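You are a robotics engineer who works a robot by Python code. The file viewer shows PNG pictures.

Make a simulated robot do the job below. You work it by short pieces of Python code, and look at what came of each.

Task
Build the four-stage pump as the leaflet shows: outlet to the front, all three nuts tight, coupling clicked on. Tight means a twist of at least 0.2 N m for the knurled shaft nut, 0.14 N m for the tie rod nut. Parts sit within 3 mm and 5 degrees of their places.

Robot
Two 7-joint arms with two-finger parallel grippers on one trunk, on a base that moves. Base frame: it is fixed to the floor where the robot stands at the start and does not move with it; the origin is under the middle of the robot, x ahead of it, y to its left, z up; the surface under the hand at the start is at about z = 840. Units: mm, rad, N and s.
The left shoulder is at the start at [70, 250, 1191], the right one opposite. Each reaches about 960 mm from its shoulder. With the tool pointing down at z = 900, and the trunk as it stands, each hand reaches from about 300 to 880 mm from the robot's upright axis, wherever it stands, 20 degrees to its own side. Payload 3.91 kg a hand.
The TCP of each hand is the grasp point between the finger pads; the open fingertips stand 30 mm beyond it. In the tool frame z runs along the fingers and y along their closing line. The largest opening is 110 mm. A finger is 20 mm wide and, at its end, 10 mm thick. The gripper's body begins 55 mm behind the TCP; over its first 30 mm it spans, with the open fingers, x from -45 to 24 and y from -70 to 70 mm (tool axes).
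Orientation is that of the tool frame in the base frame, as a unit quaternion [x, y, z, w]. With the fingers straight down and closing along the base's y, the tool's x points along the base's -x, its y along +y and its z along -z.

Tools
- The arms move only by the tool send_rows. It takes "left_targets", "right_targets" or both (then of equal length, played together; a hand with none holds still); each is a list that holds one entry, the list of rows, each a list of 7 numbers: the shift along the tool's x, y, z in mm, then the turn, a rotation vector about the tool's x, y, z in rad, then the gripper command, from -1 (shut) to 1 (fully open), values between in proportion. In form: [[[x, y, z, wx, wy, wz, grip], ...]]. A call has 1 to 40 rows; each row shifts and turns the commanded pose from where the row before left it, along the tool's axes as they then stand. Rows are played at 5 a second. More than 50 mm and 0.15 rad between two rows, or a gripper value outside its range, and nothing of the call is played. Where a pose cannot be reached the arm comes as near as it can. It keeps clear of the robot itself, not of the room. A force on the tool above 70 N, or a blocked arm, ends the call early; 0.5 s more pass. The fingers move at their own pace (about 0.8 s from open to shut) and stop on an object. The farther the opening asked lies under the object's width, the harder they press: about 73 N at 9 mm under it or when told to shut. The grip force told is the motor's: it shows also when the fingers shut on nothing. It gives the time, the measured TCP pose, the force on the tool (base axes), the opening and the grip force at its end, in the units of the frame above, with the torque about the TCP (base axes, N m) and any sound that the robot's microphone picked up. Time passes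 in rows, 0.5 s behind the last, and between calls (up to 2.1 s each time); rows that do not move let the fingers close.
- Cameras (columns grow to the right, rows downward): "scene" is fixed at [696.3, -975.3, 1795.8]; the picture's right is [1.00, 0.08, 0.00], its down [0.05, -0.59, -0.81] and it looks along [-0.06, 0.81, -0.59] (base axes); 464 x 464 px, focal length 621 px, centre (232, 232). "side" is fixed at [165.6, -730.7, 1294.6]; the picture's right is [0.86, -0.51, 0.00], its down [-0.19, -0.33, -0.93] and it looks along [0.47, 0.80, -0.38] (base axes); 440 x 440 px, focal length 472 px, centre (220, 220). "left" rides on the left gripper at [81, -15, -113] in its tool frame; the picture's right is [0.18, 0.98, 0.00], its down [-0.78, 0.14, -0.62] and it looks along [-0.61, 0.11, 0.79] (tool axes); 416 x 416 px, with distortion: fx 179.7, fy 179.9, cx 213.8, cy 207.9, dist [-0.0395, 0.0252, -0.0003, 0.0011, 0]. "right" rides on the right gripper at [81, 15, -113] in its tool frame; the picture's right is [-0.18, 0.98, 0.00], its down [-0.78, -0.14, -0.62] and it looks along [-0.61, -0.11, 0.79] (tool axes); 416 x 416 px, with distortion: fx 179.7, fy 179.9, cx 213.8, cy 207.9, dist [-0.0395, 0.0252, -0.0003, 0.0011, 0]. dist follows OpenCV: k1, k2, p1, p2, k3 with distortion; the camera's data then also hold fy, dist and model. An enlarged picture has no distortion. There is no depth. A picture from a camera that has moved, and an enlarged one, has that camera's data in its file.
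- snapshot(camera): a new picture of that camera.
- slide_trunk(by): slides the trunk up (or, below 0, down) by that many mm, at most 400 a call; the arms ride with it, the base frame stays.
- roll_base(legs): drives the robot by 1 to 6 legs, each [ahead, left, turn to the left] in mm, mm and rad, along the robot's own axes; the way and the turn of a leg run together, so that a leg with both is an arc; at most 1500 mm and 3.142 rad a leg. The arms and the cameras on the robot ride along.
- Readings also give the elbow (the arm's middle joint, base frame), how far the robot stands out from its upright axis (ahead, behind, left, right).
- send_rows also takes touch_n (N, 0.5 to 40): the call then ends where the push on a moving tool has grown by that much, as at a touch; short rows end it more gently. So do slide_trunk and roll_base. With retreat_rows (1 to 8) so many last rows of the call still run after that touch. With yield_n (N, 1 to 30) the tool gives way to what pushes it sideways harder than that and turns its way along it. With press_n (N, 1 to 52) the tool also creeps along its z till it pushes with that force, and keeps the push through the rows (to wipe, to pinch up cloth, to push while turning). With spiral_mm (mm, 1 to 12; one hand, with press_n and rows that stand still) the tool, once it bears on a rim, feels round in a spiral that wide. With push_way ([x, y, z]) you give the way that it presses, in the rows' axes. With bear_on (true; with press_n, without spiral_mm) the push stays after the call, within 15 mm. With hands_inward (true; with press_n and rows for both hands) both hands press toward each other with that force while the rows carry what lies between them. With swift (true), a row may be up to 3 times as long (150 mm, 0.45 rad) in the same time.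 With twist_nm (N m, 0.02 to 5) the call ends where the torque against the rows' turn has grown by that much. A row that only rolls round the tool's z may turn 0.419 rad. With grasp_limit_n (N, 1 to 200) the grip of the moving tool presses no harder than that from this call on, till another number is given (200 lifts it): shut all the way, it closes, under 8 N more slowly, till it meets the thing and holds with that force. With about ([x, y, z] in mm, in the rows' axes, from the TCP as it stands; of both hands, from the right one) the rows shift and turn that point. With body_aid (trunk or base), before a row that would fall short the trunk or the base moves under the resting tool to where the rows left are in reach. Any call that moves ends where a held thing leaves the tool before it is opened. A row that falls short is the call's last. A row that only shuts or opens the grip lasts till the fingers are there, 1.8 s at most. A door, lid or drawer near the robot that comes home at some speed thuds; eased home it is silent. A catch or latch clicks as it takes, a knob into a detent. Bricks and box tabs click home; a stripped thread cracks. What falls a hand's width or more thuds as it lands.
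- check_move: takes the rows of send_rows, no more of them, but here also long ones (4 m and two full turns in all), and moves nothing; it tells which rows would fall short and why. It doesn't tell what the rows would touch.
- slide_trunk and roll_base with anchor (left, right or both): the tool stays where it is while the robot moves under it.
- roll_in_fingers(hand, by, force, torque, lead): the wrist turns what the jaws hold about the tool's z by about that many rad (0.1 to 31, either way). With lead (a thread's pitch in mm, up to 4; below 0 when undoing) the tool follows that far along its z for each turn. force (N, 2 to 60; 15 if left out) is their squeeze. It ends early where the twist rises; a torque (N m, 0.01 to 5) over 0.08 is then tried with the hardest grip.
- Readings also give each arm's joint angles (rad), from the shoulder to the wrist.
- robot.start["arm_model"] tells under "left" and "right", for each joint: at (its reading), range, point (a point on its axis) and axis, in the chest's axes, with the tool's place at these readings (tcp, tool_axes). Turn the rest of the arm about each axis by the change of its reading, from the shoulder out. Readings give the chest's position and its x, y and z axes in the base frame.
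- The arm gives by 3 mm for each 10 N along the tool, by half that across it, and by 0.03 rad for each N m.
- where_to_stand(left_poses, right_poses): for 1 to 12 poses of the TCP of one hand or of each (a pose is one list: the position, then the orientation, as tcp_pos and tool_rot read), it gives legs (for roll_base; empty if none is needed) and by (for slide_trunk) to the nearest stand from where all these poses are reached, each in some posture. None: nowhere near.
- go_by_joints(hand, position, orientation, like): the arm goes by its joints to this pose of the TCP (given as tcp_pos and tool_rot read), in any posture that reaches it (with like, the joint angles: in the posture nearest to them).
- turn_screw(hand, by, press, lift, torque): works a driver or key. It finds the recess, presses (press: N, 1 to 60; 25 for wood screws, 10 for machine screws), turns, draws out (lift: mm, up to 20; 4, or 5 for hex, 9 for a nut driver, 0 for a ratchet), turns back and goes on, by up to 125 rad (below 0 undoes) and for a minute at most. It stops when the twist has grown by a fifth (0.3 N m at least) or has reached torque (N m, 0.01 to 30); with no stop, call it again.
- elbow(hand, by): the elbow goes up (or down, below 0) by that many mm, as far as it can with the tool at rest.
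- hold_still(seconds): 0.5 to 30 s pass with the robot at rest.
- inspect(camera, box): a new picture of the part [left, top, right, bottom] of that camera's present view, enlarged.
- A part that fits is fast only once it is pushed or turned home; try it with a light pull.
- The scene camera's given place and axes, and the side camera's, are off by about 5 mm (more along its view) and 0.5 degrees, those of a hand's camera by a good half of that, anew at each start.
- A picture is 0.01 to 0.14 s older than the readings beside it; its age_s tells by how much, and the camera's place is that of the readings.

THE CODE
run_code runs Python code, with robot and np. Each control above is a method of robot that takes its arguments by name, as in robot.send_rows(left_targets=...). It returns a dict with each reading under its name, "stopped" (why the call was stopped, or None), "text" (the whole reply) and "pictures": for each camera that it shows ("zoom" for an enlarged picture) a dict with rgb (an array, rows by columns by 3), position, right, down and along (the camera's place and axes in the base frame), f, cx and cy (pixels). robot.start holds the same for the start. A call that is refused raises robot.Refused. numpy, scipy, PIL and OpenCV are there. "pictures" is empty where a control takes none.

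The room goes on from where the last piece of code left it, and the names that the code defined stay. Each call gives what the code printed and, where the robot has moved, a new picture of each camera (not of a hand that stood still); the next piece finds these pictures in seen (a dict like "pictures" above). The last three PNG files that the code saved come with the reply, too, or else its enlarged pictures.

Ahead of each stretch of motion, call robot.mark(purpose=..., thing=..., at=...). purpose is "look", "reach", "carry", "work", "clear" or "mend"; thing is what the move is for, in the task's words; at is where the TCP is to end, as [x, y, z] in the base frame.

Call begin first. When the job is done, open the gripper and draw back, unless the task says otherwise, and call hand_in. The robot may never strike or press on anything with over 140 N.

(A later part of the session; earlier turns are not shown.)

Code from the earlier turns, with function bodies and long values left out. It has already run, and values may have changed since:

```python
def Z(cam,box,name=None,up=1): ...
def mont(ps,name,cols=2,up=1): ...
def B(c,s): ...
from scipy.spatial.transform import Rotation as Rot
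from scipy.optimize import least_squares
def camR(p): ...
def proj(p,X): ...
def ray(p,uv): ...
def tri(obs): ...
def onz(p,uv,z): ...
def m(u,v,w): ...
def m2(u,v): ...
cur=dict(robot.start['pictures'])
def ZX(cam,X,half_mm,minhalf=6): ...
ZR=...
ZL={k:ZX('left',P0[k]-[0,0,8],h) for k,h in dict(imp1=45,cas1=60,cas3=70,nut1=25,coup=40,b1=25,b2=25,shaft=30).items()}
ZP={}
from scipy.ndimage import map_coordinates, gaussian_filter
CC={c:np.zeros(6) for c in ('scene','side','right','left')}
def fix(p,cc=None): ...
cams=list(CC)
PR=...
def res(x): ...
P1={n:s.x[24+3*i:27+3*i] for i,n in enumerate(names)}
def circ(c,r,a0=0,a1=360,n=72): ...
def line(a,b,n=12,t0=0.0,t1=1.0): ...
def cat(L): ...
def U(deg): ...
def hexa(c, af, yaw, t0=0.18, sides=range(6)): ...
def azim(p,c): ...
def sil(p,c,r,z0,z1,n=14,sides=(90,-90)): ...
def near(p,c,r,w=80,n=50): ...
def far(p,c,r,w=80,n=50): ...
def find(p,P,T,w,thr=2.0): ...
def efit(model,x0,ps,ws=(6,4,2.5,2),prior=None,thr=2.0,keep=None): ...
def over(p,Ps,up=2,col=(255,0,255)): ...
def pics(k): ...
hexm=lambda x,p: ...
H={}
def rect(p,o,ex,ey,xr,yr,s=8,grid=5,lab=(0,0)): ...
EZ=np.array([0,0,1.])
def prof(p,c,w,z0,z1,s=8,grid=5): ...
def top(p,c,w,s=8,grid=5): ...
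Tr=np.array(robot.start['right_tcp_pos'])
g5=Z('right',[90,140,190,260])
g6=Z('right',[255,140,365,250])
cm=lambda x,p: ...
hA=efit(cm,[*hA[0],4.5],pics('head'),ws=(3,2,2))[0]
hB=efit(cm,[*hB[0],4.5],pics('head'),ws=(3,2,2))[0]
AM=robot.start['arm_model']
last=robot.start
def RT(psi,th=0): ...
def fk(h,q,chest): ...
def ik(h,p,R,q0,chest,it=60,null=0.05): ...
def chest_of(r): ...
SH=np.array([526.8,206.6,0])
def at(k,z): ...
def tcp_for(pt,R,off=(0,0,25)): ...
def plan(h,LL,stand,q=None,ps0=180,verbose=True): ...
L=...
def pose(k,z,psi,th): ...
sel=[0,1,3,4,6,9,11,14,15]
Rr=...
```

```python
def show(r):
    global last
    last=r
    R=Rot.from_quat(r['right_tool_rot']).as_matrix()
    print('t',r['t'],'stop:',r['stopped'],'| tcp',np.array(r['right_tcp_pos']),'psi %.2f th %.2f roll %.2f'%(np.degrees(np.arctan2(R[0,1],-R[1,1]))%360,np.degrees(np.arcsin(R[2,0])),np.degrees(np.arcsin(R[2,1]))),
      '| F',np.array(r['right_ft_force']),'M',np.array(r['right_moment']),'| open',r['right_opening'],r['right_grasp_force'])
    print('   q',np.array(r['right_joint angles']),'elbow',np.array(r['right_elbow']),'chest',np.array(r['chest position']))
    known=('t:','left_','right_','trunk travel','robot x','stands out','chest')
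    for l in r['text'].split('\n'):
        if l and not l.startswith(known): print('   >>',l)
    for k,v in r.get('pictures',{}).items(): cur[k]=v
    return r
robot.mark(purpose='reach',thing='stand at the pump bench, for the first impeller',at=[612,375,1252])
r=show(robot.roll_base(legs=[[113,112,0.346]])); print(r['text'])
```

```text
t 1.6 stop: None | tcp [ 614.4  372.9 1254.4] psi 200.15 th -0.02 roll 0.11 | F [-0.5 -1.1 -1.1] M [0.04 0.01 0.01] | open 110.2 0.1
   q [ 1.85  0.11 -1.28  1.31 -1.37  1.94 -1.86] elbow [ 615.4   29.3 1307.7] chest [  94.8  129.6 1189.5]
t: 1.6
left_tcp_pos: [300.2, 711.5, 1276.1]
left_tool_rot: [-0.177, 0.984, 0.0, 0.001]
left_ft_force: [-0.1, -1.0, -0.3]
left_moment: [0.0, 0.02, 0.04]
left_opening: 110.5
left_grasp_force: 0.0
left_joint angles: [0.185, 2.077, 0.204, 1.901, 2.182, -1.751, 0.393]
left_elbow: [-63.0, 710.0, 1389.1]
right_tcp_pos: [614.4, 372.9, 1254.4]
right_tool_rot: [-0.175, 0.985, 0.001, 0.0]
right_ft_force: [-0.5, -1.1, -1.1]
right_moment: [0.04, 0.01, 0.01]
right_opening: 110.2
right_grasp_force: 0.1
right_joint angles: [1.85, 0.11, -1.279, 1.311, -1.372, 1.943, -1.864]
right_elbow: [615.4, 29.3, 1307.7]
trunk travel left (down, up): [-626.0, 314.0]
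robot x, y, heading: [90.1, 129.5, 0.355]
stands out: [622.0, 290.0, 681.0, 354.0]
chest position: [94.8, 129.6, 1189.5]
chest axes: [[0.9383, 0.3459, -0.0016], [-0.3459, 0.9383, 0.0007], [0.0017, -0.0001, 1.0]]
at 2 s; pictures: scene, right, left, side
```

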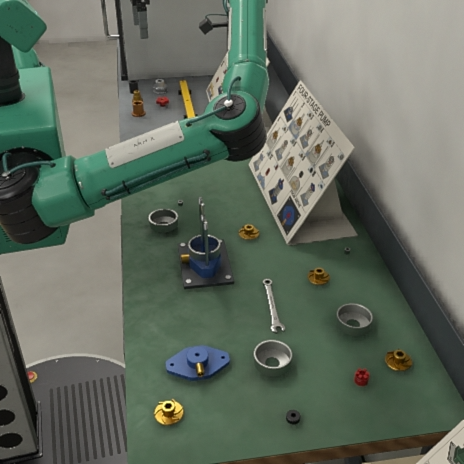

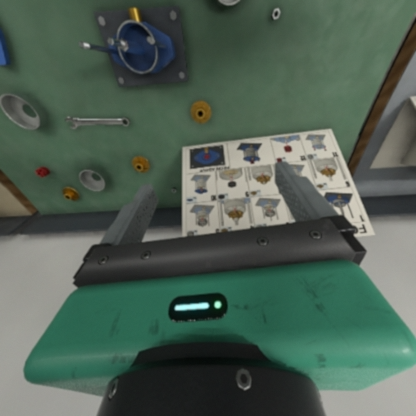

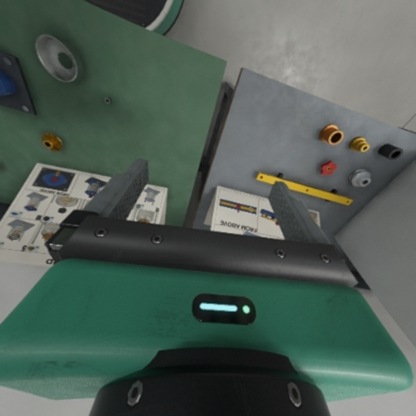

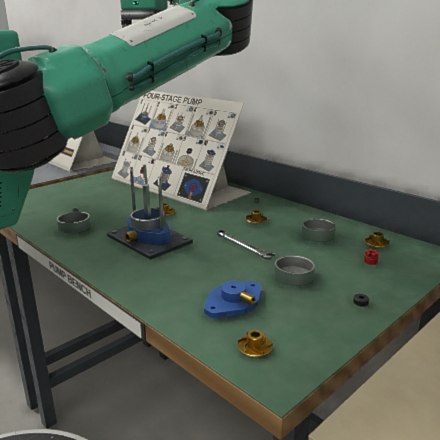

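```python
P1['b4']=P1['b1']+P1['b3']-P1['b2']
LM={}
for k in ('imp1','imp2','imp3','imp4','nut1','nut2'): LM[k]=dict(X=H[k][:3].copy(),shape=('hex',H[k][3],H[k][4]))
for k in ('b1','b2','b3'):
    best=min((efit(hexm,[*P1[k],12,y],[ZR[k]],prior=[9,9,0.01,9,90]) for y in (0,15,30,45)),key=lambda t:t[1]); print(k,best)
for k in ('b1','b2','b3','b4'): LM[k]=dict(X=P1[k].copy(),shape=('hex',best[0][3],best[0][4]))
for k in ('cas1','cas2','cas3'): LM[k]=dict(X=H[k][:3].copy(),shape=('circ',38.03))
LM['knurl']=dict(X=H['knurl'][:3].copy(),shape=('circ',5.33))
LM['hA']=dict(X=hA[:3].copy(),shape=('circ',4.4)); LM['hB']=dict(X=hB[:3].copy(),shape=('circ',4.4))
def shp(l,X): return hexa(X,*l['shape'][1:]) if l['shape'][0]=='hex' else circ(X,l['shape'][1])
def locate(p,l,rng=14):
    q=fix(p); X=l['X']; P,T=shp(l,X)
    uv=proj(q,P); t=proj(q,P+0.05*T)-uv; t/=np.linalg.norm(t,axis=1)[:,None]; n=np.stack([-t[:,1],t[:,0]],1)
    I=p['rgb'].astype(float); gx=gaussian_filter(I,(1.2,1.2,0),order=(0,1,0)); gy=gaussian_filter(I,(1.2,1.2,0),order=(1,0,0))
    d=np.stack(np.meshgrid(np.arange(-rng,rng+1),np.arange(-rng,rng+1)),-1).reshape(-1,2)
    G=np.clip((uv[None]+d[:,None]).astype(int),0,I.shape[0]-1)
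    g=np.linalg.norm(gx[G[...,1],G[...,0]]*n[None,:,0,None]+gy[G[...,1],G[...,0]]*n[None,:,1,None],axis=2)
    sco=np.sqrt(g).mean(1); b=d[np.argmax(sco)]; mm=((X-q['position'])@q['along'])/q['f']
    mod=lambda x,p: shp(l,X+x[0]*q['right']+x[1]*q['down'])
    E=[]; x,e=efit(mod,b*mm,[p],ws=(2.5,2),keep=E)
    return proj(q,X+x[0]*q['right']+x[1]*q['down'])[0],e,E[0][2].mean(),x
OB=[]; STOP={}
def addobs(k,p,stop=None,rng=14,quiet=False):
    try: uv,e,fr,x=locate(p,LM[k],rng)
    except Exception as ex: print(k,'fail',ex); return
    good=e<0.45 and fr>0.75
    if not quiet: print(k,p['cam'],stop,'shift mm',x,e,round(fr,2),'' if good else 'REJ')
    if good: OB.append((k,{a:b for a,b in p.items() if a not in('rgb','sm')},uv,stop))
for k in LM:
    hm=48 if k.startswith('cas') else 25
    for c in ('scene','side'):
        if (k,c) in (('b4','side'),('b4','scene'),('imp1','side')): continue
        addobs(k,ZX(c,LM[k]['X'],hm,minhalf=24))
    kk='head' if k in('hA','hB') else k
    if kk in ZR: addobs(k,ZR[kk],'r0')
    if kk in ZL: addobs(k,ZL[kk],'l0')
addobs('b4',ZP['right','top'],'r0')
def look(ks,stop,cam='right',rng=30):
    ps=[]
    for k in ks:
        p=ZX(cam,LM[k]['X'],65 if k.startswith('cas') else 25,minhalf=24); addobs(k,p,stop,rng); ps.append(p)
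    return ps
look(['b1','b2','b3','b4','imp1','imp2','imp3','nut1','nut2','cas2'],'r1'); look(['b1','b4','imp1','nut1','cas1'],'l1','left')
mont([np.rot90(Z('right',b)['rgb'],2) for b in ([180,135,260,215],[255,125,335,205],[180,165,260,245],[240,160,320,240])],'a.png',2,1.5)
```

```text
b1 (array([464.1 , 265.28, 852.91,  11.39,  13.54]), 0.02)
b2 (array([498.35, 125.45, 852.92,  11.39,  13.87]), 0.02)
b3 (array([589.66, 147.83, 852.9 ,  11.39,  13.6 ]), 0.02)
imp1 scene None shift mm [-0.06  0.04] 0.09 1.0 
imp1 right r0 shift mm [-0.01 -0.01] 0.01 1.0 
imp1 left l0 shift mm [0.2  0.35] 0.08 1.0 
imp2 scene None shift mm [-0.01  0.03] 0.01 1.0 
imp2 side None shift mm [-0.18 -0.01] 0.02 1.0 
imp2 right r0 shift mm [-0.01  0.05] 0.02 1.0 
imp3 scene None shift mm [0.02 0.02] 0.01 1.0 
imp3 side None shift mm [-0.16 -0.03] 0.02 1.0 
imp3 right r0 shift mm [-0.03  0.02] 0.01 1.0 
imp4 scene None shift mm [-0.01 -0.  ] 0.02 1.0 
imp4 side None shift mm [0.01 0.  ] 0.01 1.0 
imp4 right r0 shift mm [0.01 0.01] 0.0 1.0 
nut1 scene None shift mm [-0.02  0.01] 0.0 1.0 
nut1 side None shift mm [-0.36  0.04] 0.01 1.0 
nut1 left l0 shift mm [-0.    0.07] 0.07 1.0 
nut2 scene None shift mm [0.01 0.02] 0.01 1.0 
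nut2 side None shift mm [2.81 0.2 ] 0.35 0.72 REJ
b1 scene None shift mm [0.06 0.3 ] 0.07 1.0 
b1 side None shift mm [-0.18  0.33] 0.03 1.0 
b1 right r0 shift mm [-0.01  0.27] 0.01 1.0 
b1 left l0 shift mm [0.04 0.22] 0.02 1.0 
b2 scene None shift mm [0.08 0.37] 0.11 1.0 
b2 side None shift mm [-0.02  0.38] 0.06 1.0 
b2 right r0 shift mm [0.14 0.16] 0.01 1.0 
b2 left l0 shift mm [0.03 0.34] 0.01 1.0 
b3 scene None shift mm [0.16 0.33] 0.08 1.0 
b3 side None shift mm [0.02 0.31] 0.04 1.0 
b3 right r0 shift mm [0.01 0.2 ] 0.02 1.0 
cas1 scene None shift mm [-0.07  0.03] 0.02 1.0 
cas1 side None shift mm [-0.32  0.05] 0.03 1.0 
cas1 left l0 shift mm [-0.02  0.17] 0.19 1.0 
cas2 scene None shift mm [-0.    0.03] 0.03 1.0 
cas2 side None shift mm [-0.22  0.03] 0.14 0.94 
cas2 right r0 shift mm [0.   0.05] 0.02 1.0 
cas3 scene None shift mm [-0.05  0.03] 0.05 1.0 
cas3 side None shift mm [-0.07 -0.  ] 0.04 1.0 
cas3 right r0 shift mm [0.08 0.09] 0.08 1.0 
cas3 left l0 shift mm [-0.28  0.62] 0.02 1.0 
knurl scene None shift mm [0.   0.02] 0.01 1.0 
knurl side None shift mm [-0.05 -0.01] 0.02 1.0 
knurl right r0 shift mm [-0.    0.13] 0.11 1.0 
hA scene None shift mm [-0.  0.] 0.25 1.0 
hA side None shift mm [ 0.01 -0.  ] 0.25 1.0 
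hA right r0 shift mm [0.   0.01] 0.01 1.0 
hB scene None shift mm [-0.02  0.03] 0.24 1.0 
hB side None shift mm [-0.02  0.01] 0.25 1.0 
hB right r0 shift mm [0.02 0.14] 0.06 1.0 
b4 right r0 shift mm [-0.07  0.33] 0.12 1.0 
numpy/_core/fromnumeric.py:3860: RuntimeWarning: Mean of empty slice.
  return _methods._mean(a, axis=axis, dtype=dtype,
numpy/_core/_methods.py:144: RuntimeWarning: invalid value encountered in scalar divide
  ret = ret.dtype.type(ret / rcount)
b1 right r1 shift mm [-6.9  -2.76] nan 0.0 REJ
b2 right r1 shift mm [-7.01 -7.01] nan 0.0 REJ
b3 right r1 shift mm [-8.19  8.19] nan 0.0 REJ
b4 right r1 shift mm [-8.   2.4] nan 0.0 REJ
imp1 right r1 shift mm [-8.84  7.37] nan 0.0 REJ
imp2 right r1 shift mm [-10.53  10.53] nan 0.0 REJ
imp3 right r1 shift mm [-11.74 -11.74] nan 0.0 REJ
nut1 right r1 shift mm [-6.65  2.88] nan 0.0 REJ
nut2 right r1 shift mm [-11.91  11.11] nan 0.0 REJ
cas2 right r1 shift mm [-10.89  10.89] nan 0.0 REJ
b1 left l1 shift mm [-8.24 -8.24] nan 0.0 REJ
b4 left l1 shift mm [-9.3 -9.3] nan 0.0 REJ
imp1 left l1 shift mm [-10.15 -10.15] nan 0.0 REJ
nut1 left l1 shift mm [-9.08 -6.96] nan 0.0 REJ
cas1 left l1 shift mm [-8.77 -6.43] nan 0.0 REJ
at 2 s; pictures: a.png
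```

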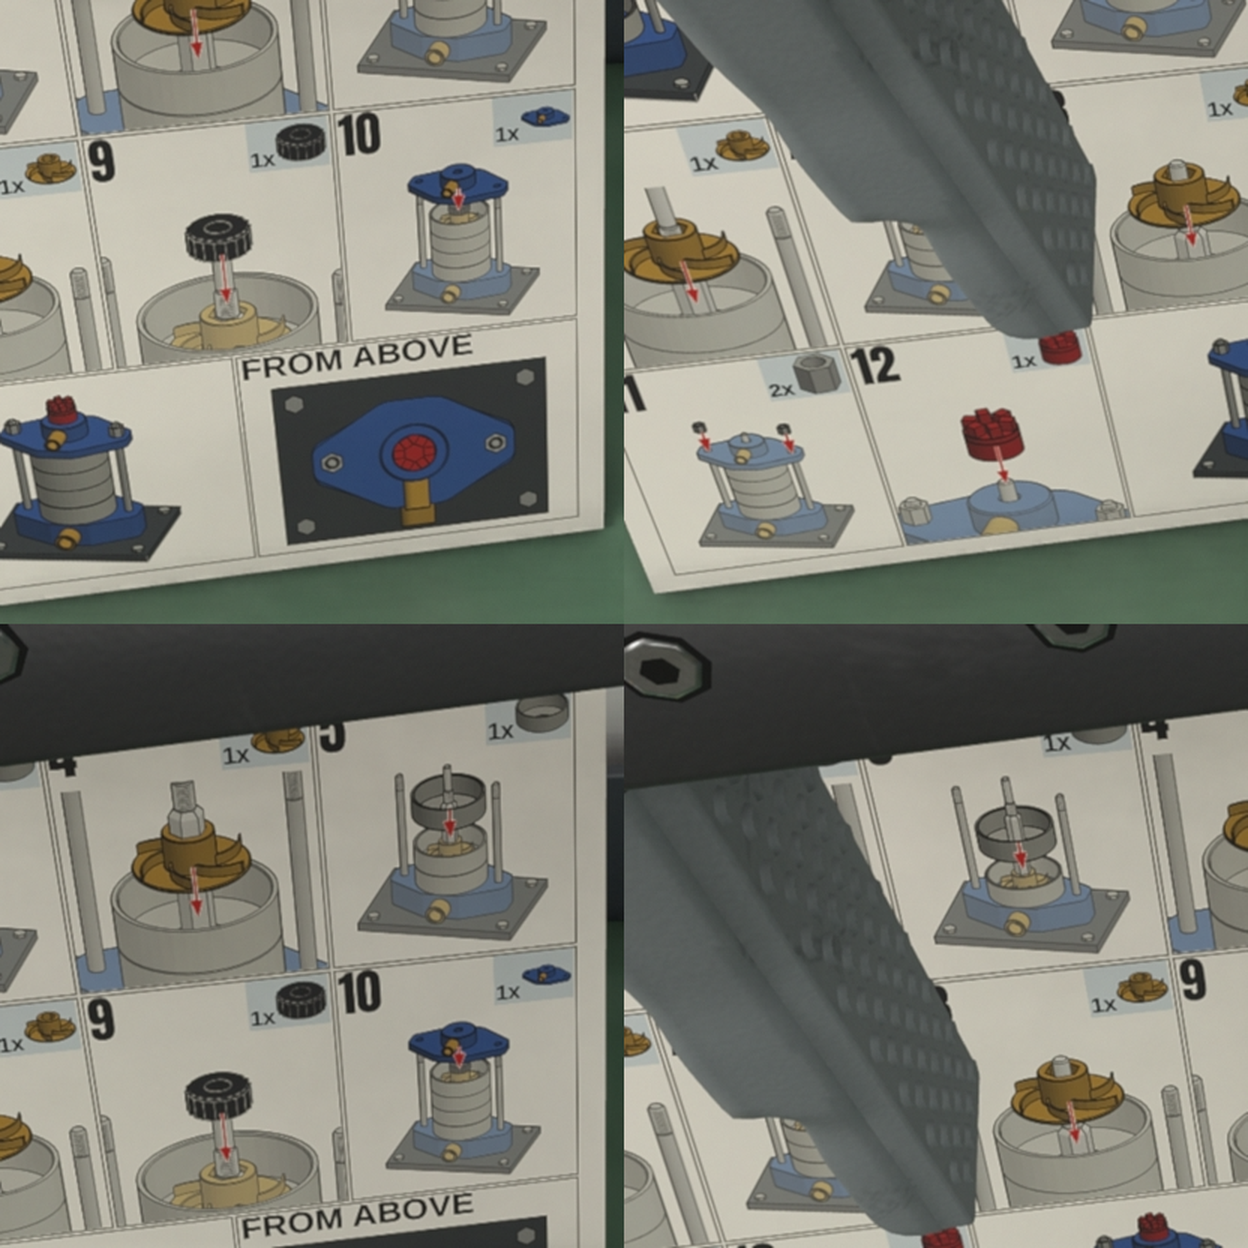

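```python
import warnings; warnings.filterwarnings('ignore')
def snap(cam):
    cur[cam]=robot.snapshot(camera=cam)['pictures'][cam]; cur[cam]['cam']=cam; return cur[cam]
def look(ks,stop,cam='right',rng=30):
    snap(cam); ps=[]
    for k in ks:
        p=ZX(cam,LM[k]['X'],65 if k.startswith('cas') else 25,minhalf=24); addobs(k,p,stop,rng); ps.append(p)
    return ps
look(['b1','b2','b3','b4','imp1','imp2','imp3','nut1','nut2','cas2'],'r1'); look(['b1','b4','imp1','nut1','cas1'],'l1','left')
ZP['right1','top']=ZX('right',P1['shaft']-[0,0,28],38)
EXTRA=[]
def bundle(sp=0.6,sr=1.5,verbose=True):
    ns=list(LM); st=sorted({o[3] for o in OB if o[3]}); n0=24+3*len(ns)
    pos=np.array([o[1]['position'] for o in OB],float); Rs=np.array([camR(o[1]) for o in OB])
    xy=np.array([[(o[2][0]-o[1]['cx'])/o[1]['f'],(o[2][1]-o[1]['cy'])/o[1]['f']] for o in OB])
    ci=np.array([cams.index(o[1]['cam']) for o in OB]); li=np.array([ns.index(o[0]) for o in OB]); si=np.array([st.index(o[3]) if o[3] else len(st) for o in OB])
    def err(x):
        cc=x[:24].reshape(4,6); X=x[24:n0].reshape(-1,3); sn=np.r_[x[n0:].reshape(-1,6),np.zeros((1,6))]
        c=cc[ci]+sn[si]; v=np.einsum('nij,nj->ni',Rs,X[li]-pos)-c[:,:3]; v=Rot.from_rotvec(-c[:,3:]/1000).apply(v)
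        return v[:,:2]-xy*v[:,2:]
    def res(x):
        cc=x[:24].reshape(4,6); X=dict(zip(ns,x[24:n0].reshape(-1,3)))
        e=err(x).ravel()/0.05; e=np.sign(e)*np.sqrt(2*(np.sqrt(1+e*e)-1)+1e-18)
        r=[e,(cc/(0.7*np.array([PR[c] for c in cams]))).ravel(),(x[n0:].reshape(-1,6)/[sp,sp,sp,sr,sr,sr]).ravel()]
        for g in (['imp1','imp2','imp3','imp4'],['b1','b2','b3','b4'],['nut1','nut2'],['cas1','cas2','cas3'],['hA','hB']):
            z=np.array([X[n][2] for n in g]); r.append((z-z.mean())/0.05)
        for f in EXTRA: r.append(f(dict(zip(cams,cc)),X))
        return np.concatenate(r)
    x0=np.concatenate([CC[c] for c in cams]+[LM[n]['X'] for n in ns]+[STOP.get(s,np.zeros(6)) for s in st])
    s=least_squares(res,x0,max_nfev=60); x=s.x; sd=np.sqrt(np.diag(np.linalg.inv(s.jac.T@s.jac)))
    for i,c in enumerate(cams): CC[c]=x[6*i:6*i+6].copy()
    for i,n in enumerate(ns): LM[n]['X']=x[24+3*i:27+3*i].copy()
    for i,n in enumerate(st): STOP[n]=x[n0+6*i:n0+6*i+6].copy()
    e=np.linalg.norm(err(x),axis=1)
    print('right',CC['right'],'sd',sd[12:18],'median err',np.median(e).round(3),'worst',[(OB[i][0],OB[i][1]['cam'],OB[i][3],e[i].round(2)) for i in np.argsort(-e)[:3]])
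    for n in st[-8:]: print('  stop',n,STOP[n])
    if verbose:
        for c in cams: print(c,CC[c])
        for n in ns: print('  ',n,LM[n]['X'])
bundle()
```

```text
b1 right r1 shift mm [1.33 4.46] 0.07 1.0 
b2 right r1 shift mm [2.02 4.34] 0.01 1.0 
b3 right r1 shift mm [1.56 3.78] 0.0 1.0 
b4 right r1 shift mm [1.13 3.98] 0.01 1.0 
imp1 right r1 shift mm [1.01 3.48] 0.13 1.0 
imp2 right r1 shift mm [0.96 3.08] 0.12 1.0 
imp3 right r1 shift mm [1.02 2.89] 0.17 1.0 
nut1 right r1 shift mm [0.26 4.52] 0.09 1.0 
nut2 right r1 shift mm [0.42 2.92] 0.04 1.0 
cas2 right r1 shift mm [1.15 2.99] 0.02 1.0 
b1 left l1 shift mm [-1.91  1.19] 0.03 1.0 
b4 left l1 shift mm [-1.95  1.27] 0.11 1.0 
imp1 left l1 shift mm [-1.91  1.18] 0.04 1.0 
nut1 left l1 shift mm [-2.03  0.72] 0.03 1.0 
cas1 left l1 shift mm [-2.18  0.8 ] 0.2 1.0 
right [ 0.32 -0.29  0.29  0.68  1.36  2.58] sd [1.12 1.17 1.56 1.05 1.26 1.38] median err 0.022 worst [('b1', 'left', 'l1', np.float64(0.07)), ('nut2', 'right', 'r1', np.float64(0.06)), ('cas1', 'left', 'l0', np.float64(0.06))]
  stop l0 [-0.28 -0.21  0.02 -0.26 -0.33 -0.48]
  stop l1 [0.39 0.34 0.06 0.19 0.42 1.09]
  stop r0 [ 0.36  0.67  0.31 -0.89  0.25  0.64]
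  stop r1 [-0.32 -0.71 -0.3   1.05  0.06 -0.06]
scene [-2.38 -1.57 -1.57  4.04 -4.32 -1.63]
side [-0.11  0.32  3.4   0.02 -4.13  1.6 ]
right [ 0.32 -0.29  0.29  0.68  1.36  2.58]
left [ 0.91  1.05  1.8  -0.32  0.39  2.68]
   imp1 [627.76 342.33 862.38]
   imp2 [805.03 176.79 862.4 ]
   imp3 [959.48 -76.22 862.41]
   imp4 [ 513.22 -242.84  862.4 ]
   nut1 [427.71 467.28 850.42]
   nut2 [879.67 283.36 850.42]
   b1 [464.83 266.19 852.37]
   b2 [499.03 126.19 852.36]
   b3 [590.4  148.5  852.39]
   b4 [556.26 288.57 852.38]
   cas1 [398.1  365.46 866.39]
   cas2 [875.8   25.9  866.36]
   cas3 [ 703.02 -100.49  866.37]
   knurl [ 745.39 -235.08  850.42]
   hA [ 502.02 -133.28  852.41]
   hB [ 602.38 -105.56  852.42]
at 2 s; pictures: 149_zoom.png, 150_zoom.png, 151_zoom.png
```

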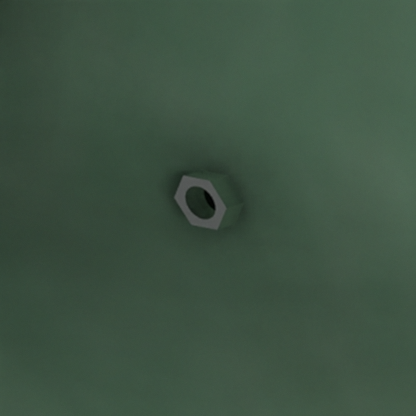

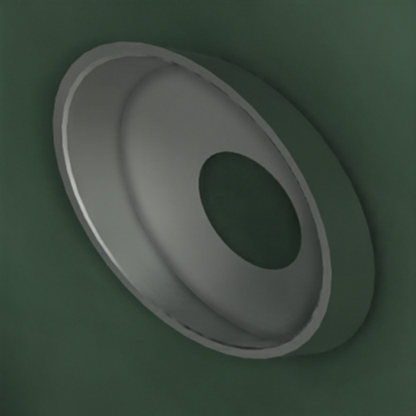

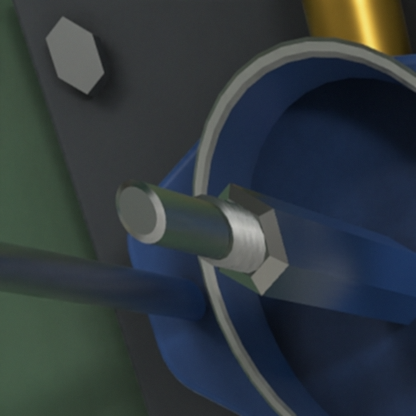

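```python
from scipy.spatial.transform import Slerp
from scipy.ndimage import gaussian_filter1d
def G(mm): return float(np.clip(mm/55-1,-1,1))
grip=1.0
def meas(): return np.array(last['right_tcp_pos'],float),Rot.from_quat(last['right_tool_rot']).as_matrix()
def mkrows(wps,start=None,g=None,v=48,w=0.14,blend=25,gspan=(0.1,0.7),rspan=None,n=None,ease=True):
    # wps: list of (p,R); smooth path from the present pose
    p0,R0=start or meas(); Ps=np.array([p0]+[np.array(a[0],float) for a in wps]); Rs=Rot.from_matrix(np.array([R0]+[a[1] for a in wps]))
    seg=np.array([max(np.linalg.norm(Ps[i+1]-Ps[i]),(Rs[i].inv()*Rs[i+1]).magnitude()*v/w,1e-3) for i in range(len(wps))])
    s=np.r_[0,np.cumsum(seg)]; N=2000; ss=np.linspace(0,s[-1],N)
    P=np.stack([np.interp(ss,s,Ps[:,j]) for j in range(3)],1)
    if len(wps)>1 and blend:
        sg=blend/2/(s[-1]/N); Pe=np.r_[2*P[0]-P[:0:-1],P,2*P[-1]-P[-2::-1]]; P=gaussian_filter1d(Pe,sg,axis=0,mode='nearest')[N-1:2*N-1]
    if n is None: n=int(np.ceil(s[-1]/v+(2 if ease else 0)))
    sp=np.ones(n)
    if ease and n>=4: sp[[0,-1]]=0.33; sp[[1,-2]]=0.7
    elif ease and n==3: sp[[0,-1]]=0.5
    t=np.clip(np.r_[0,np.cumsum(sp)]/sp.sum()*s[-1],0,s[-1])
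    Pt=np.stack([np.interp(t,ss,P[:,j]) for j in range(3)],1); Pt[0]=Ps[0]; Pt[-1]=Ps[-1]; Rt=Slerp(s,Rs)(t)
    rows=[]
    for i in range(n):
        gg=grip if g is None else grip+(g-grip)*float(np.clip(((i+1)/n-gspan[0])/(gspan[1]-gspan[0]),0,1))
        rows.append([*map(float,Rt[i].inv().apply(Pt[i+1]-Pt[i])),*map(float,(Rt[i].inv()*Rt[i+1]).as_rotvec()),float(gg)])
    return rows
CMD=[None]
def send(rows,**kw):
    global grip
    r=robot.send_rows(right_targets=[rows],**kw); grip=rows[-1][6]; return show(r)
def chk(rows):
    t=robot.check_move(right_targets=[rows])['text']; print('check:',t); return t
def still(g=None,n=1): return [[0,0,0,0,0,0,grip if g is None else g]]*n
TZ=LM['imp4']['X'][2]-24
SH=(LM['b1']['X']+LM['b2']['X']+LM['b3']['X']+LM['b4']['X'])/4; SH[2]=0
d=LM['b1']['X']+LM['b4']['X']-LM['b2']['X']-LM['b3']['X']; PY=np.degrees(np.arctan2(d[1],d[0]))-90; print(TZ,SH,PY)
def imp_tilt(c,zb,psi,th=30):
    R=RT(psi,th); tip=np.array([c[0],c[1],zb+17.8])+4.5*U(psi); return tip-30*R[:,2],R
pg,Rg=imp_tilt(LM['imp4']['X'],TZ,184.2)
rows=mkrows([(pg+[0,20,120],Rg),(pg+[0,0,35],Rg)],g=G(42),blend=60); print(len(rows),pg); t=chk(rows)
```

```text
838.4001517554319 [527.63 207.36   0.  ] 13.712974818643985
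18 [ 523.7  -242.07  882.18]
check: every row is in reach
at 2 s; pictures: scene, side
```

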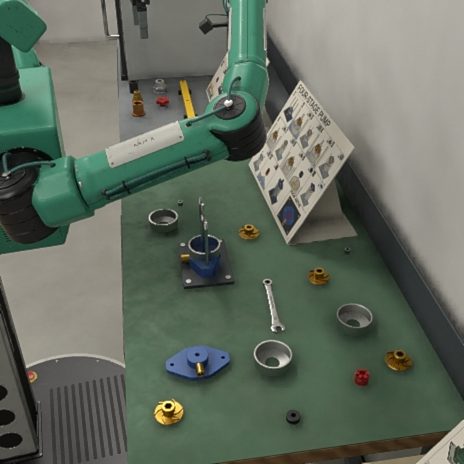

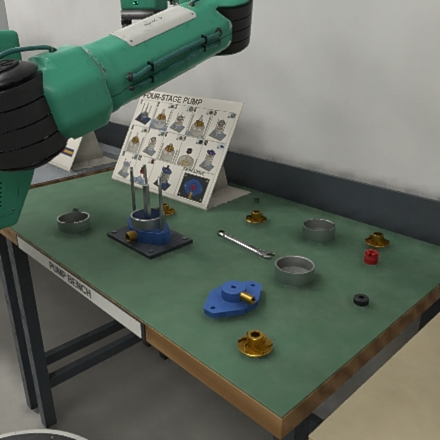

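```python
def mark(p,thing,at): robot.mark(purpose=p,thing=thing,at=[round(float(a),1) for a in at])
mark('reach','first impeller',pg)
r=send(rows); print(pg+[0,0,35])
```

```text
t 6.2 stop: None | tcp [ 523.4 -240.   915.4] psi 184.17 th 29.94 roll -0.07 | F [ 0.6  0.2 -0.4] M [-0.01  0.   -0.05] | open 41.7 0.0
   q [ 1.5   1.71 -1.82  2.11 -1.4   1.7  -2.47] elbow [ 349.2 -466.1 1188. ] chest [  94.7  130.1 1189.3]
   >> right joints allow a turn about the tool's z of: [5.411, -0.524]
[ 523.7  -242.07  917.18]
at 6 s; pictures: scene, right, left, side
```

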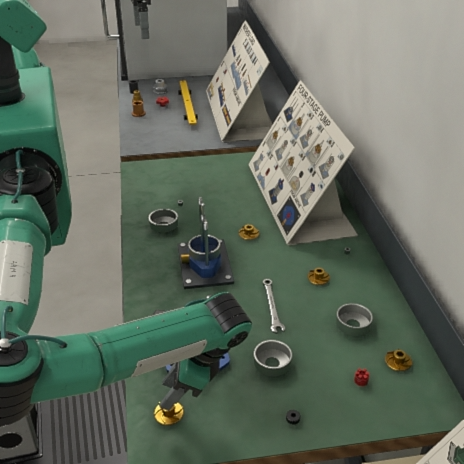

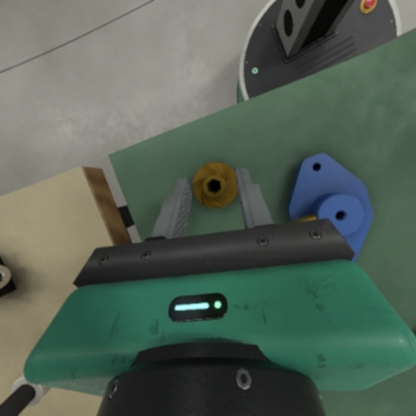

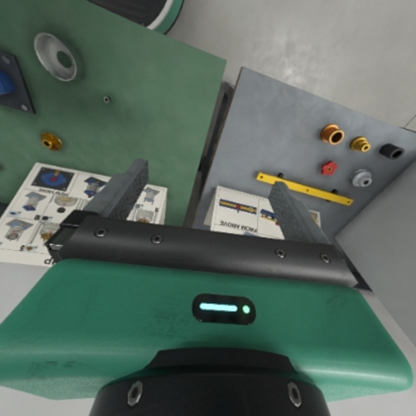

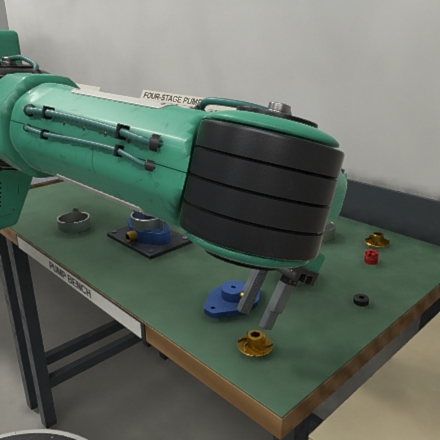

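```python
look(['imp4','hA'],'r2'); bundle(verbose=False)
def fing(p,R,op):
    L=[]
    for s in (-1,1):
        for y in (op/2,op/2+10):
            for a,b in (([-10,s*y,5],[-10,s*y,30]),([10,s*y,5],[10,s*y,30]),([-10,s*y,30],[10,s*y,30])): L.append(line(p+R@a,p+R@b,14))
    return cat(L)[0]
p,R=meas(); tipc=p+R@[0,0,20]
fs=[ZX(c,tipc,42,minhalf=18) for c in ('scene','side','right')]
mont([over(f,fing(p,R,last['right_opening']),1.5) for f in fs],'a.png',3)
```

```text
imp4 right r2 shift mm [ 0.49 -2.32] 0.24 1.0 
hA right r2 shift mm [-0.18 -1.93] 0.41 1.0 
right [-0.31 -0.49 -1.75  0.41  0.81  2.93] sd [1.09 1.   1.28 1.04 1.21 1.26] median err 0.022 worst [('b1', 'left', 'l1', np.float64(0.07)), ('cas1', 'left', 'l0', np.float64(0.07)), ('nut2', 'right', 'r1', np.float64(0.06))]
  stop l0 [-0.41 -0.31 -0.07 -0.18 -0.45 -0.4 ]
  stop l1 [0.52 0.42 0.09 0.11 0.39 1.2 ]
  stop r0 [ 0.32  0.29  0.53 -0.59  0.05  1.25]
  stop r1 [-0.02 -0.98 -0.    1.26 -0.06  0.61]
  stop r2 [-0.34  0.63 -0.61 -0.58  0.2  -1.2 ]
at 6 s; pictures: none, as the robot has not moved
```

View /workdir/runs/start0/a.png

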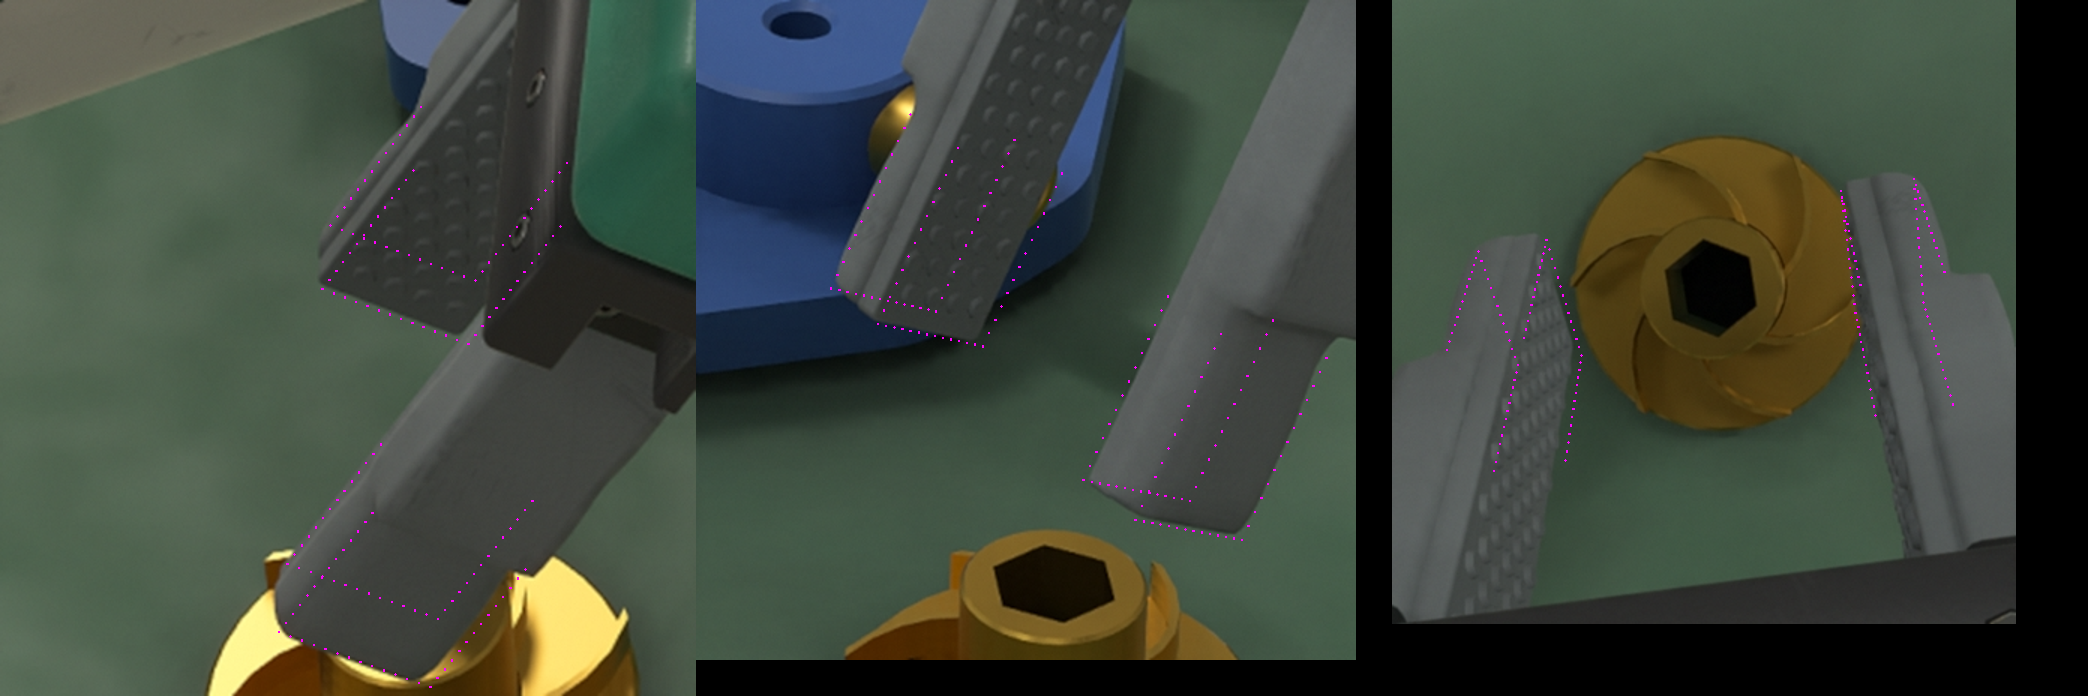

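```python
NI=[0]
def pic(ps,cols=2,up=1):
    NI[0]+=1; mont(ps,'v%03d.png'%NI[0],cols,up)
def truepose(stop):
    p,R=meas(); c=cur['right']; Rc=camR(c); s=STOP[stop]
    dR=Rot.from_rotvec(s[3:]@Rc/1000).as_matrix()
    return c['position']+s[:3]@Rc+dR@(p-c['position']),dR@R
def upd():
    global TZ,SH
    TZ=LM['imp4']['X'][2]-24; SH=(LM['b1']['X']+LM['b2']['X']+LM['b3']['X']+LM['b4']['X'])/4; SH[2]=0
upd(); pg,Rg=imp_tilt(LM['imp4']['X'],TZ,184.2); st=truepose('r2'); print(st[0],pg)
r=send(mkrows([(pg,Rg)],start=st,n=5),touch_n=5)
look(['imp4','hA'],'r3'); bundle(verbose=False); upd(); p,R=truepose('r3'); print(p,imp_tilt(LM['imp4']['X'],TZ,184.2)[0])
fs=[ZX(c,p+R@[0,0,25],36,minhalf=18) for c in ('scene','side','right')]
pic([over(f,fing(p,R,last['right_opening']),1.3) for f in fs],3)
```

```text
[ 523.99 -240.3   916.13] [ 521.63 -242.37  883.41]
t 8.0 stop: None | tcp [ 522.3 -240.9  885.8] psi 184.17 th 29.94 roll -0.07 | F [-0.5  0.3  0.3] M [-0.01  0.   -0.01] | open 41.7 0.1
   q [ 1.44  1.68 -1.86  2.08 -1.44  1.61 -2.48] elbow [ 359.9 -463.5 1188.1] chest [  94.8  130.1 1189.3]
   >> right joints allow a turn about the tool's z of: [5.411, -0.524]
imp4 right r3 shift mm [-0.3  -1.56] 0.18 1.0 
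hA right r3 shift mm [ 0.44 -1.64] 0.62 1.0 REJ
right [-0.44 -0.16 -2.38  0.37  0.57  3.26] sd [1.09 0.97 1.23 1.04 1.2  1.25] median err 0.022 worst [('b1', 'left', 'l1', np.float64(0.07)), ('cas1', 'left', 'l0', np.float64(0.07)), ('nut2', 'right', 'r1', np.float64(0.06))]
  stop l0 [-0.43 -0.32 -0.11 -0.16 -0.49 -0.36]
  stop l1 [0.54 0.46 0.1  0.08 0.37 1.23]
  stop r0 [ 0.25  0.17  0.48 -0.52  0.    1.27]
  stop r1 [-0.01 -1.05 -0.01  1.31 -0.1   0.63]
  stop r2 [-0.43  0.1  -0.66  0.06  0.08 -1.17]
  stop r3 [ 0.15  0.76  0.09 -0.77  0.15  0.01]
[ 523.18 -240.8   885.82] [ 521.19 -242.55  884.05]
at 8 s; pictures: scene, right, side, v001.png
```

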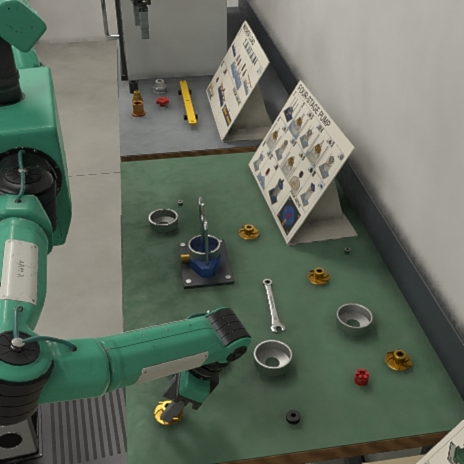

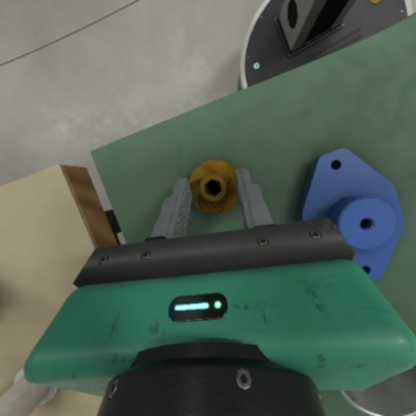

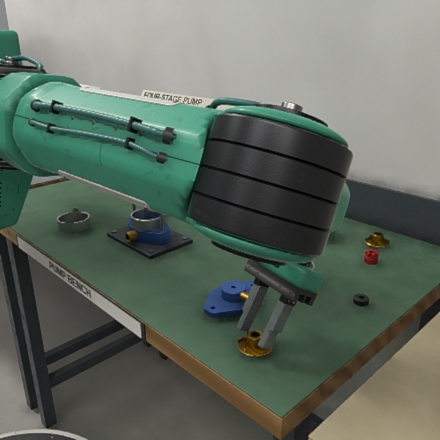

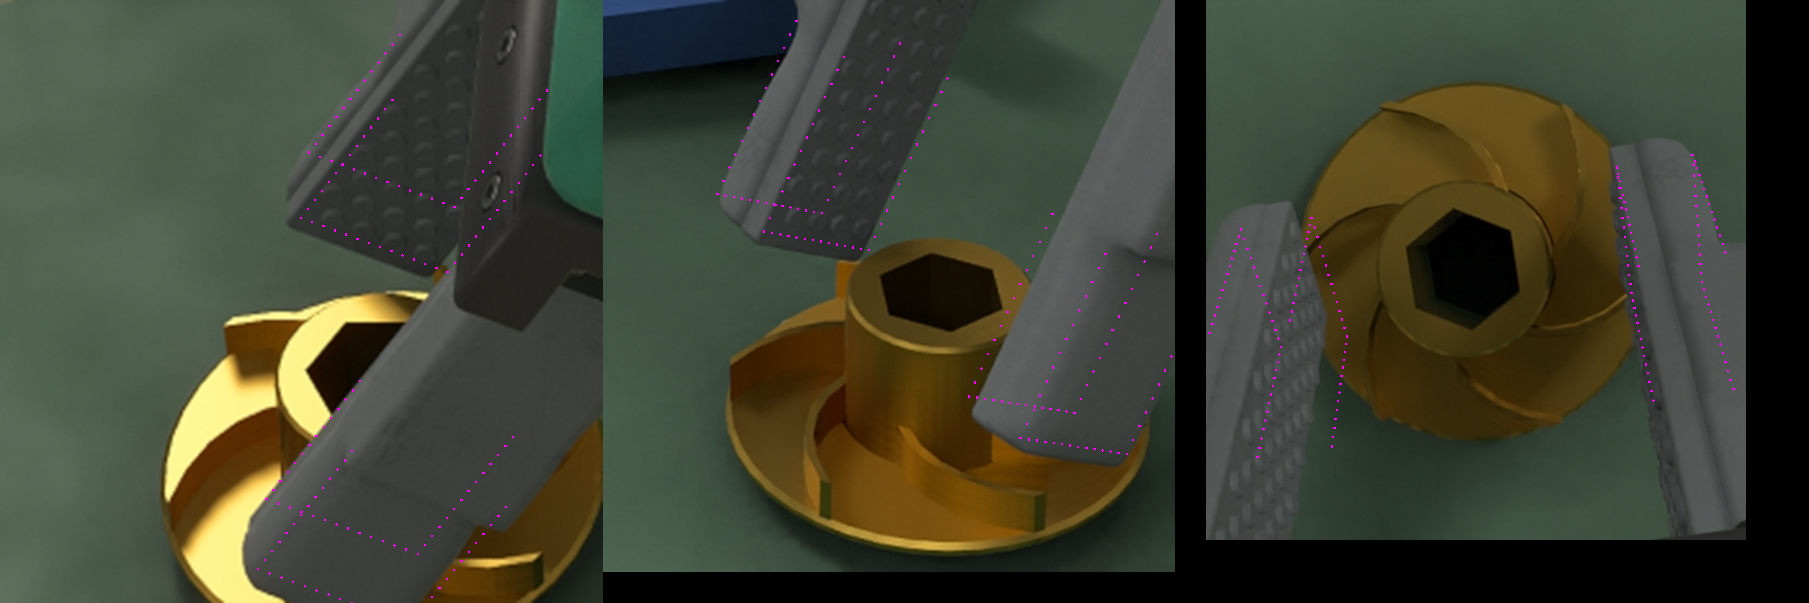

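```python
def finger_edges(p,R,op,C,sel=None,hw=10,tk=10,ri=0.8,ro=2.0,z0=10,sides=(-1,1)):
    # silhouette edges of both fingertips, seen from C
    c=R.T@(C-p); out=[]; ex,ey,ez=np.eye(3); k=0; used=[]
    for s in sides:
        E=[]
        for sx in (-1,1):
            E.append(([sx*hw,s*op/2,z0],[sx*hw,s*op/2,27.5],sx*ex,-s*ey,ri))
            E.append(([sx*hw,s*(op/2+tk),z0+4],[sx*hw,s*(op/2+tk),27],sx*ex,s*ey,ro))
            E.append(([sx*hw,s*(op/2+1.5),30],[sx*hw,s*(op/2+tk-3),30],sx*ex,ez,(ri+ro)/2))
        E.append(([-hw+2.5,s*op/2,30],[hw-2.5,s*op/2,30],ez,-s*ey,ri))
        E.append(([-hw+3,s*(op/2+tk),30],[hw-3,s*(op/2+tk),30],ez,s*ey,ro))
        for a,b,n1,n2,r in E:
            k+=1; a=np.array(a)-r*(n1+n2); b=np.array(b)-r*(n1+n2); v=c-(a+b)/2
            if (k in sel) if sel is not None else (n1@v)*(n2@v)<0:
                n=np.cross(b-a,v); n/=np.linalg.norm(n); n*=np.sign(n@(n1+n2)); out.append(line(p+R@(a+r*n),p+R@(b+r*n),12)); used.append(k)
    return cat(out),used
g5['cam']=g6['cam']='right'
R0=Rot.from_quat(robot.start['right_tool_rot']).as_matrix()
for g_ in (g5,g6): g_['tool']=(Tr,R0,110.2)
for f in fs: f['tool']=(*meas(),41.7)
def fmodel(x,f):
    p,R,op=f['tool']; C=fix(f)['position']
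    if 'sel' not in f: f['sel']=finger_edges(p,R,op,C)[1]
    sh=-(x[:3]@camR(f)) if f['cam']=='right' else x[3:6]
    return finger_edges(p+sh,R,op+x[6],C,f['sel'],hw=x[7],tk=x[8],ri=x[9],ro=x[10])[0]
x,e=efit(fmodel,[0,0,0,0,0,0,0,10,10,0.8,2],[g5,g6]+fs,ws=(12,8,5,3,2),prior=[3,3,3,3,3,3,.3,.3,.3,.3,.3]); print(x,e,CC['right'],STOP['r3'],STOP['r3'][:3]@camR(fs[2]))
pic([over(f,fmodel(x,f)[0],1.3) for f in [g5,g6]+fs],3); xf=x
```

```text
[ 1.17  1.56  0.61 -0.91 -1.79  0.06  3.95  9.47  8.58 -2.59 -0.18] 0.42 [-0.44 -0.16 -2.38  0.37  0.57  3.26] [ 0.15  0.76  0.09 -0.77  0.15  0.01] [0.77 0.08 0.01]
at 8 s; pictures: v002.png
```

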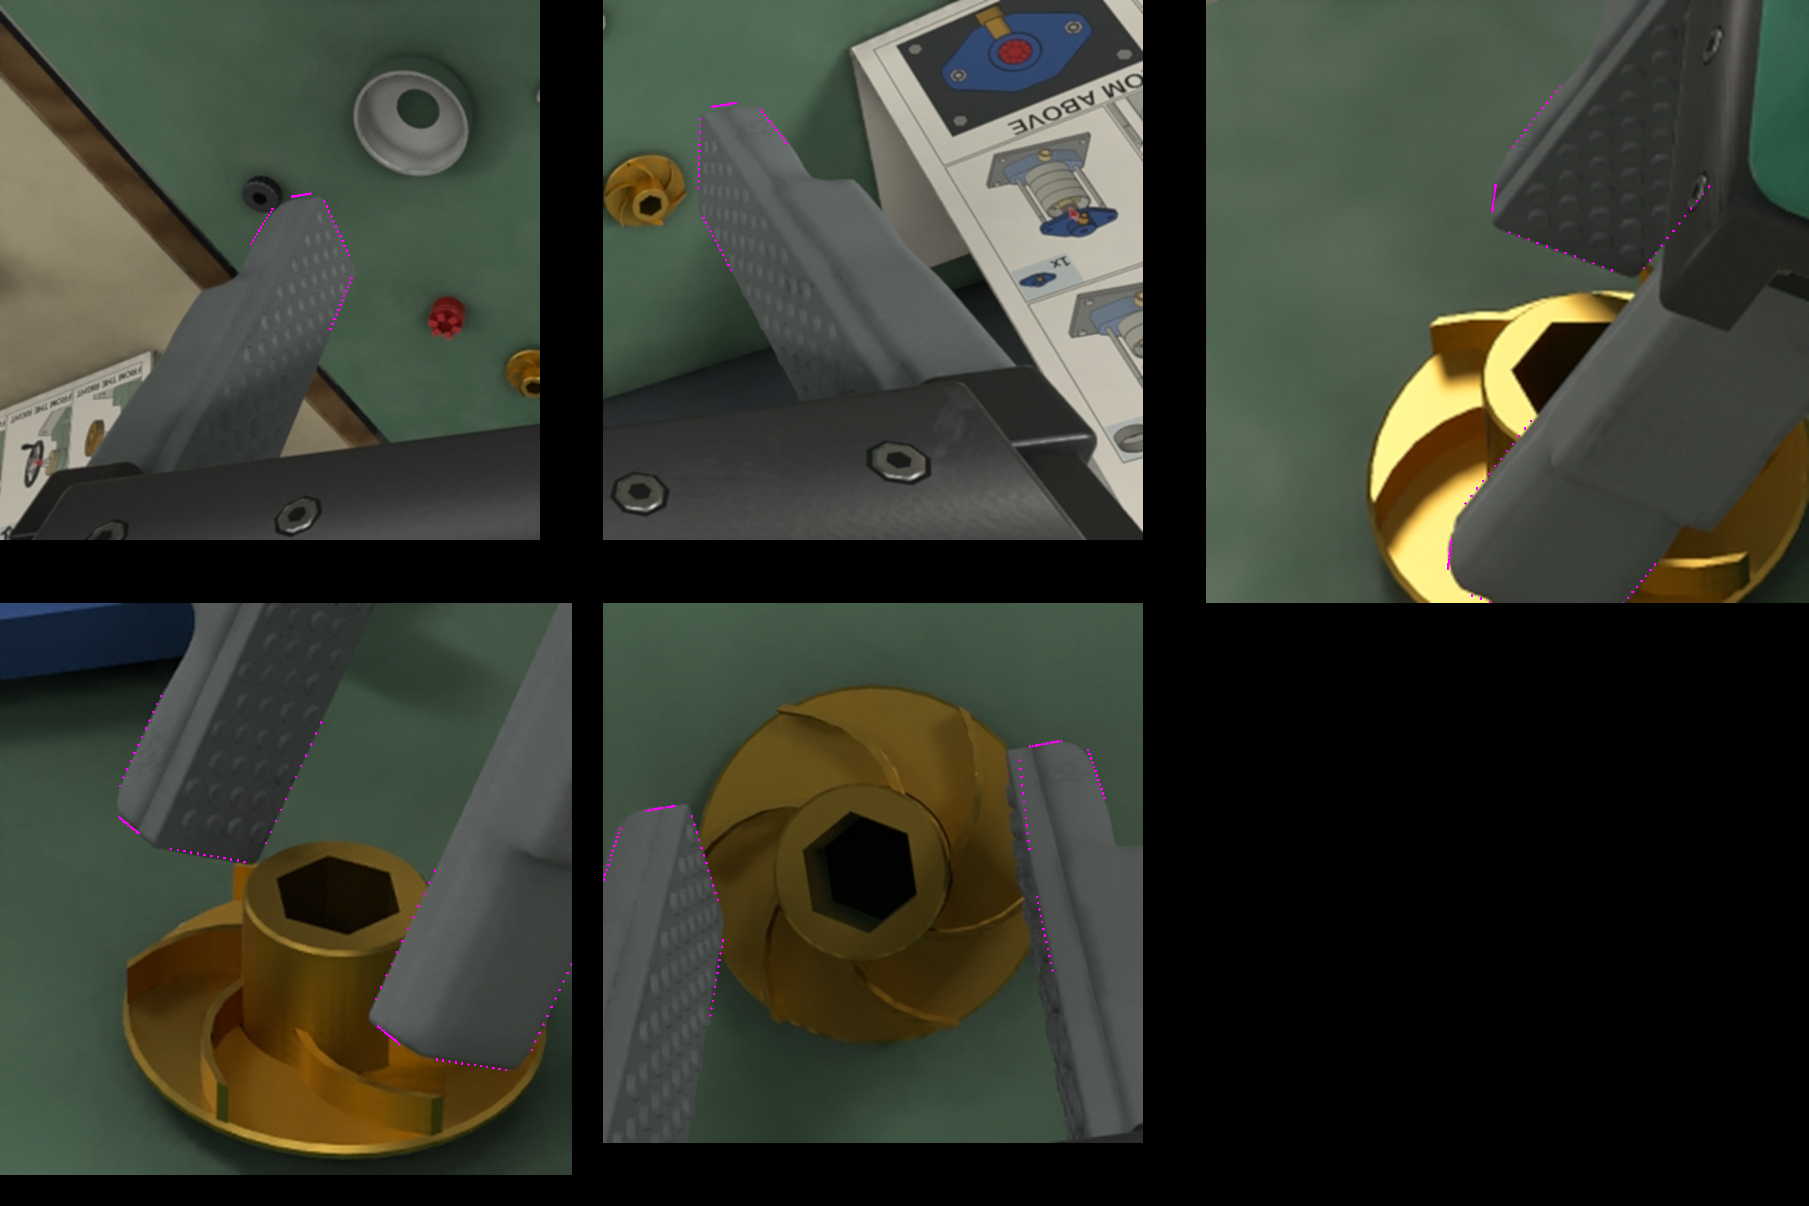

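```python
def fm2(y,f): return fmodel([*y[:9],0.4,1.5],f)
y,e=efit(fm2,[1.2,1.5,0.6,-0.9,-1.2,0,0.8,10,10],[g5,g6]+fs,ws=(6,4,3,2)); print(y,e,'closure',y[3:6]+y[:3]@camR(fs[2])-STOP['r3'][:3]@camR(fs[2]))
pic([over(f,fm2(y,f)[0],1.3) for f in [g5,g6]+fs],3)
```

```text
[ 1.57  1.73  1.74 -1.16 -1.84 -0.32  1.63 10.01 10.01] 0.39 closure [ 0.14 -0.66 -1.93]
at 8 s; pictures: v003.png
```

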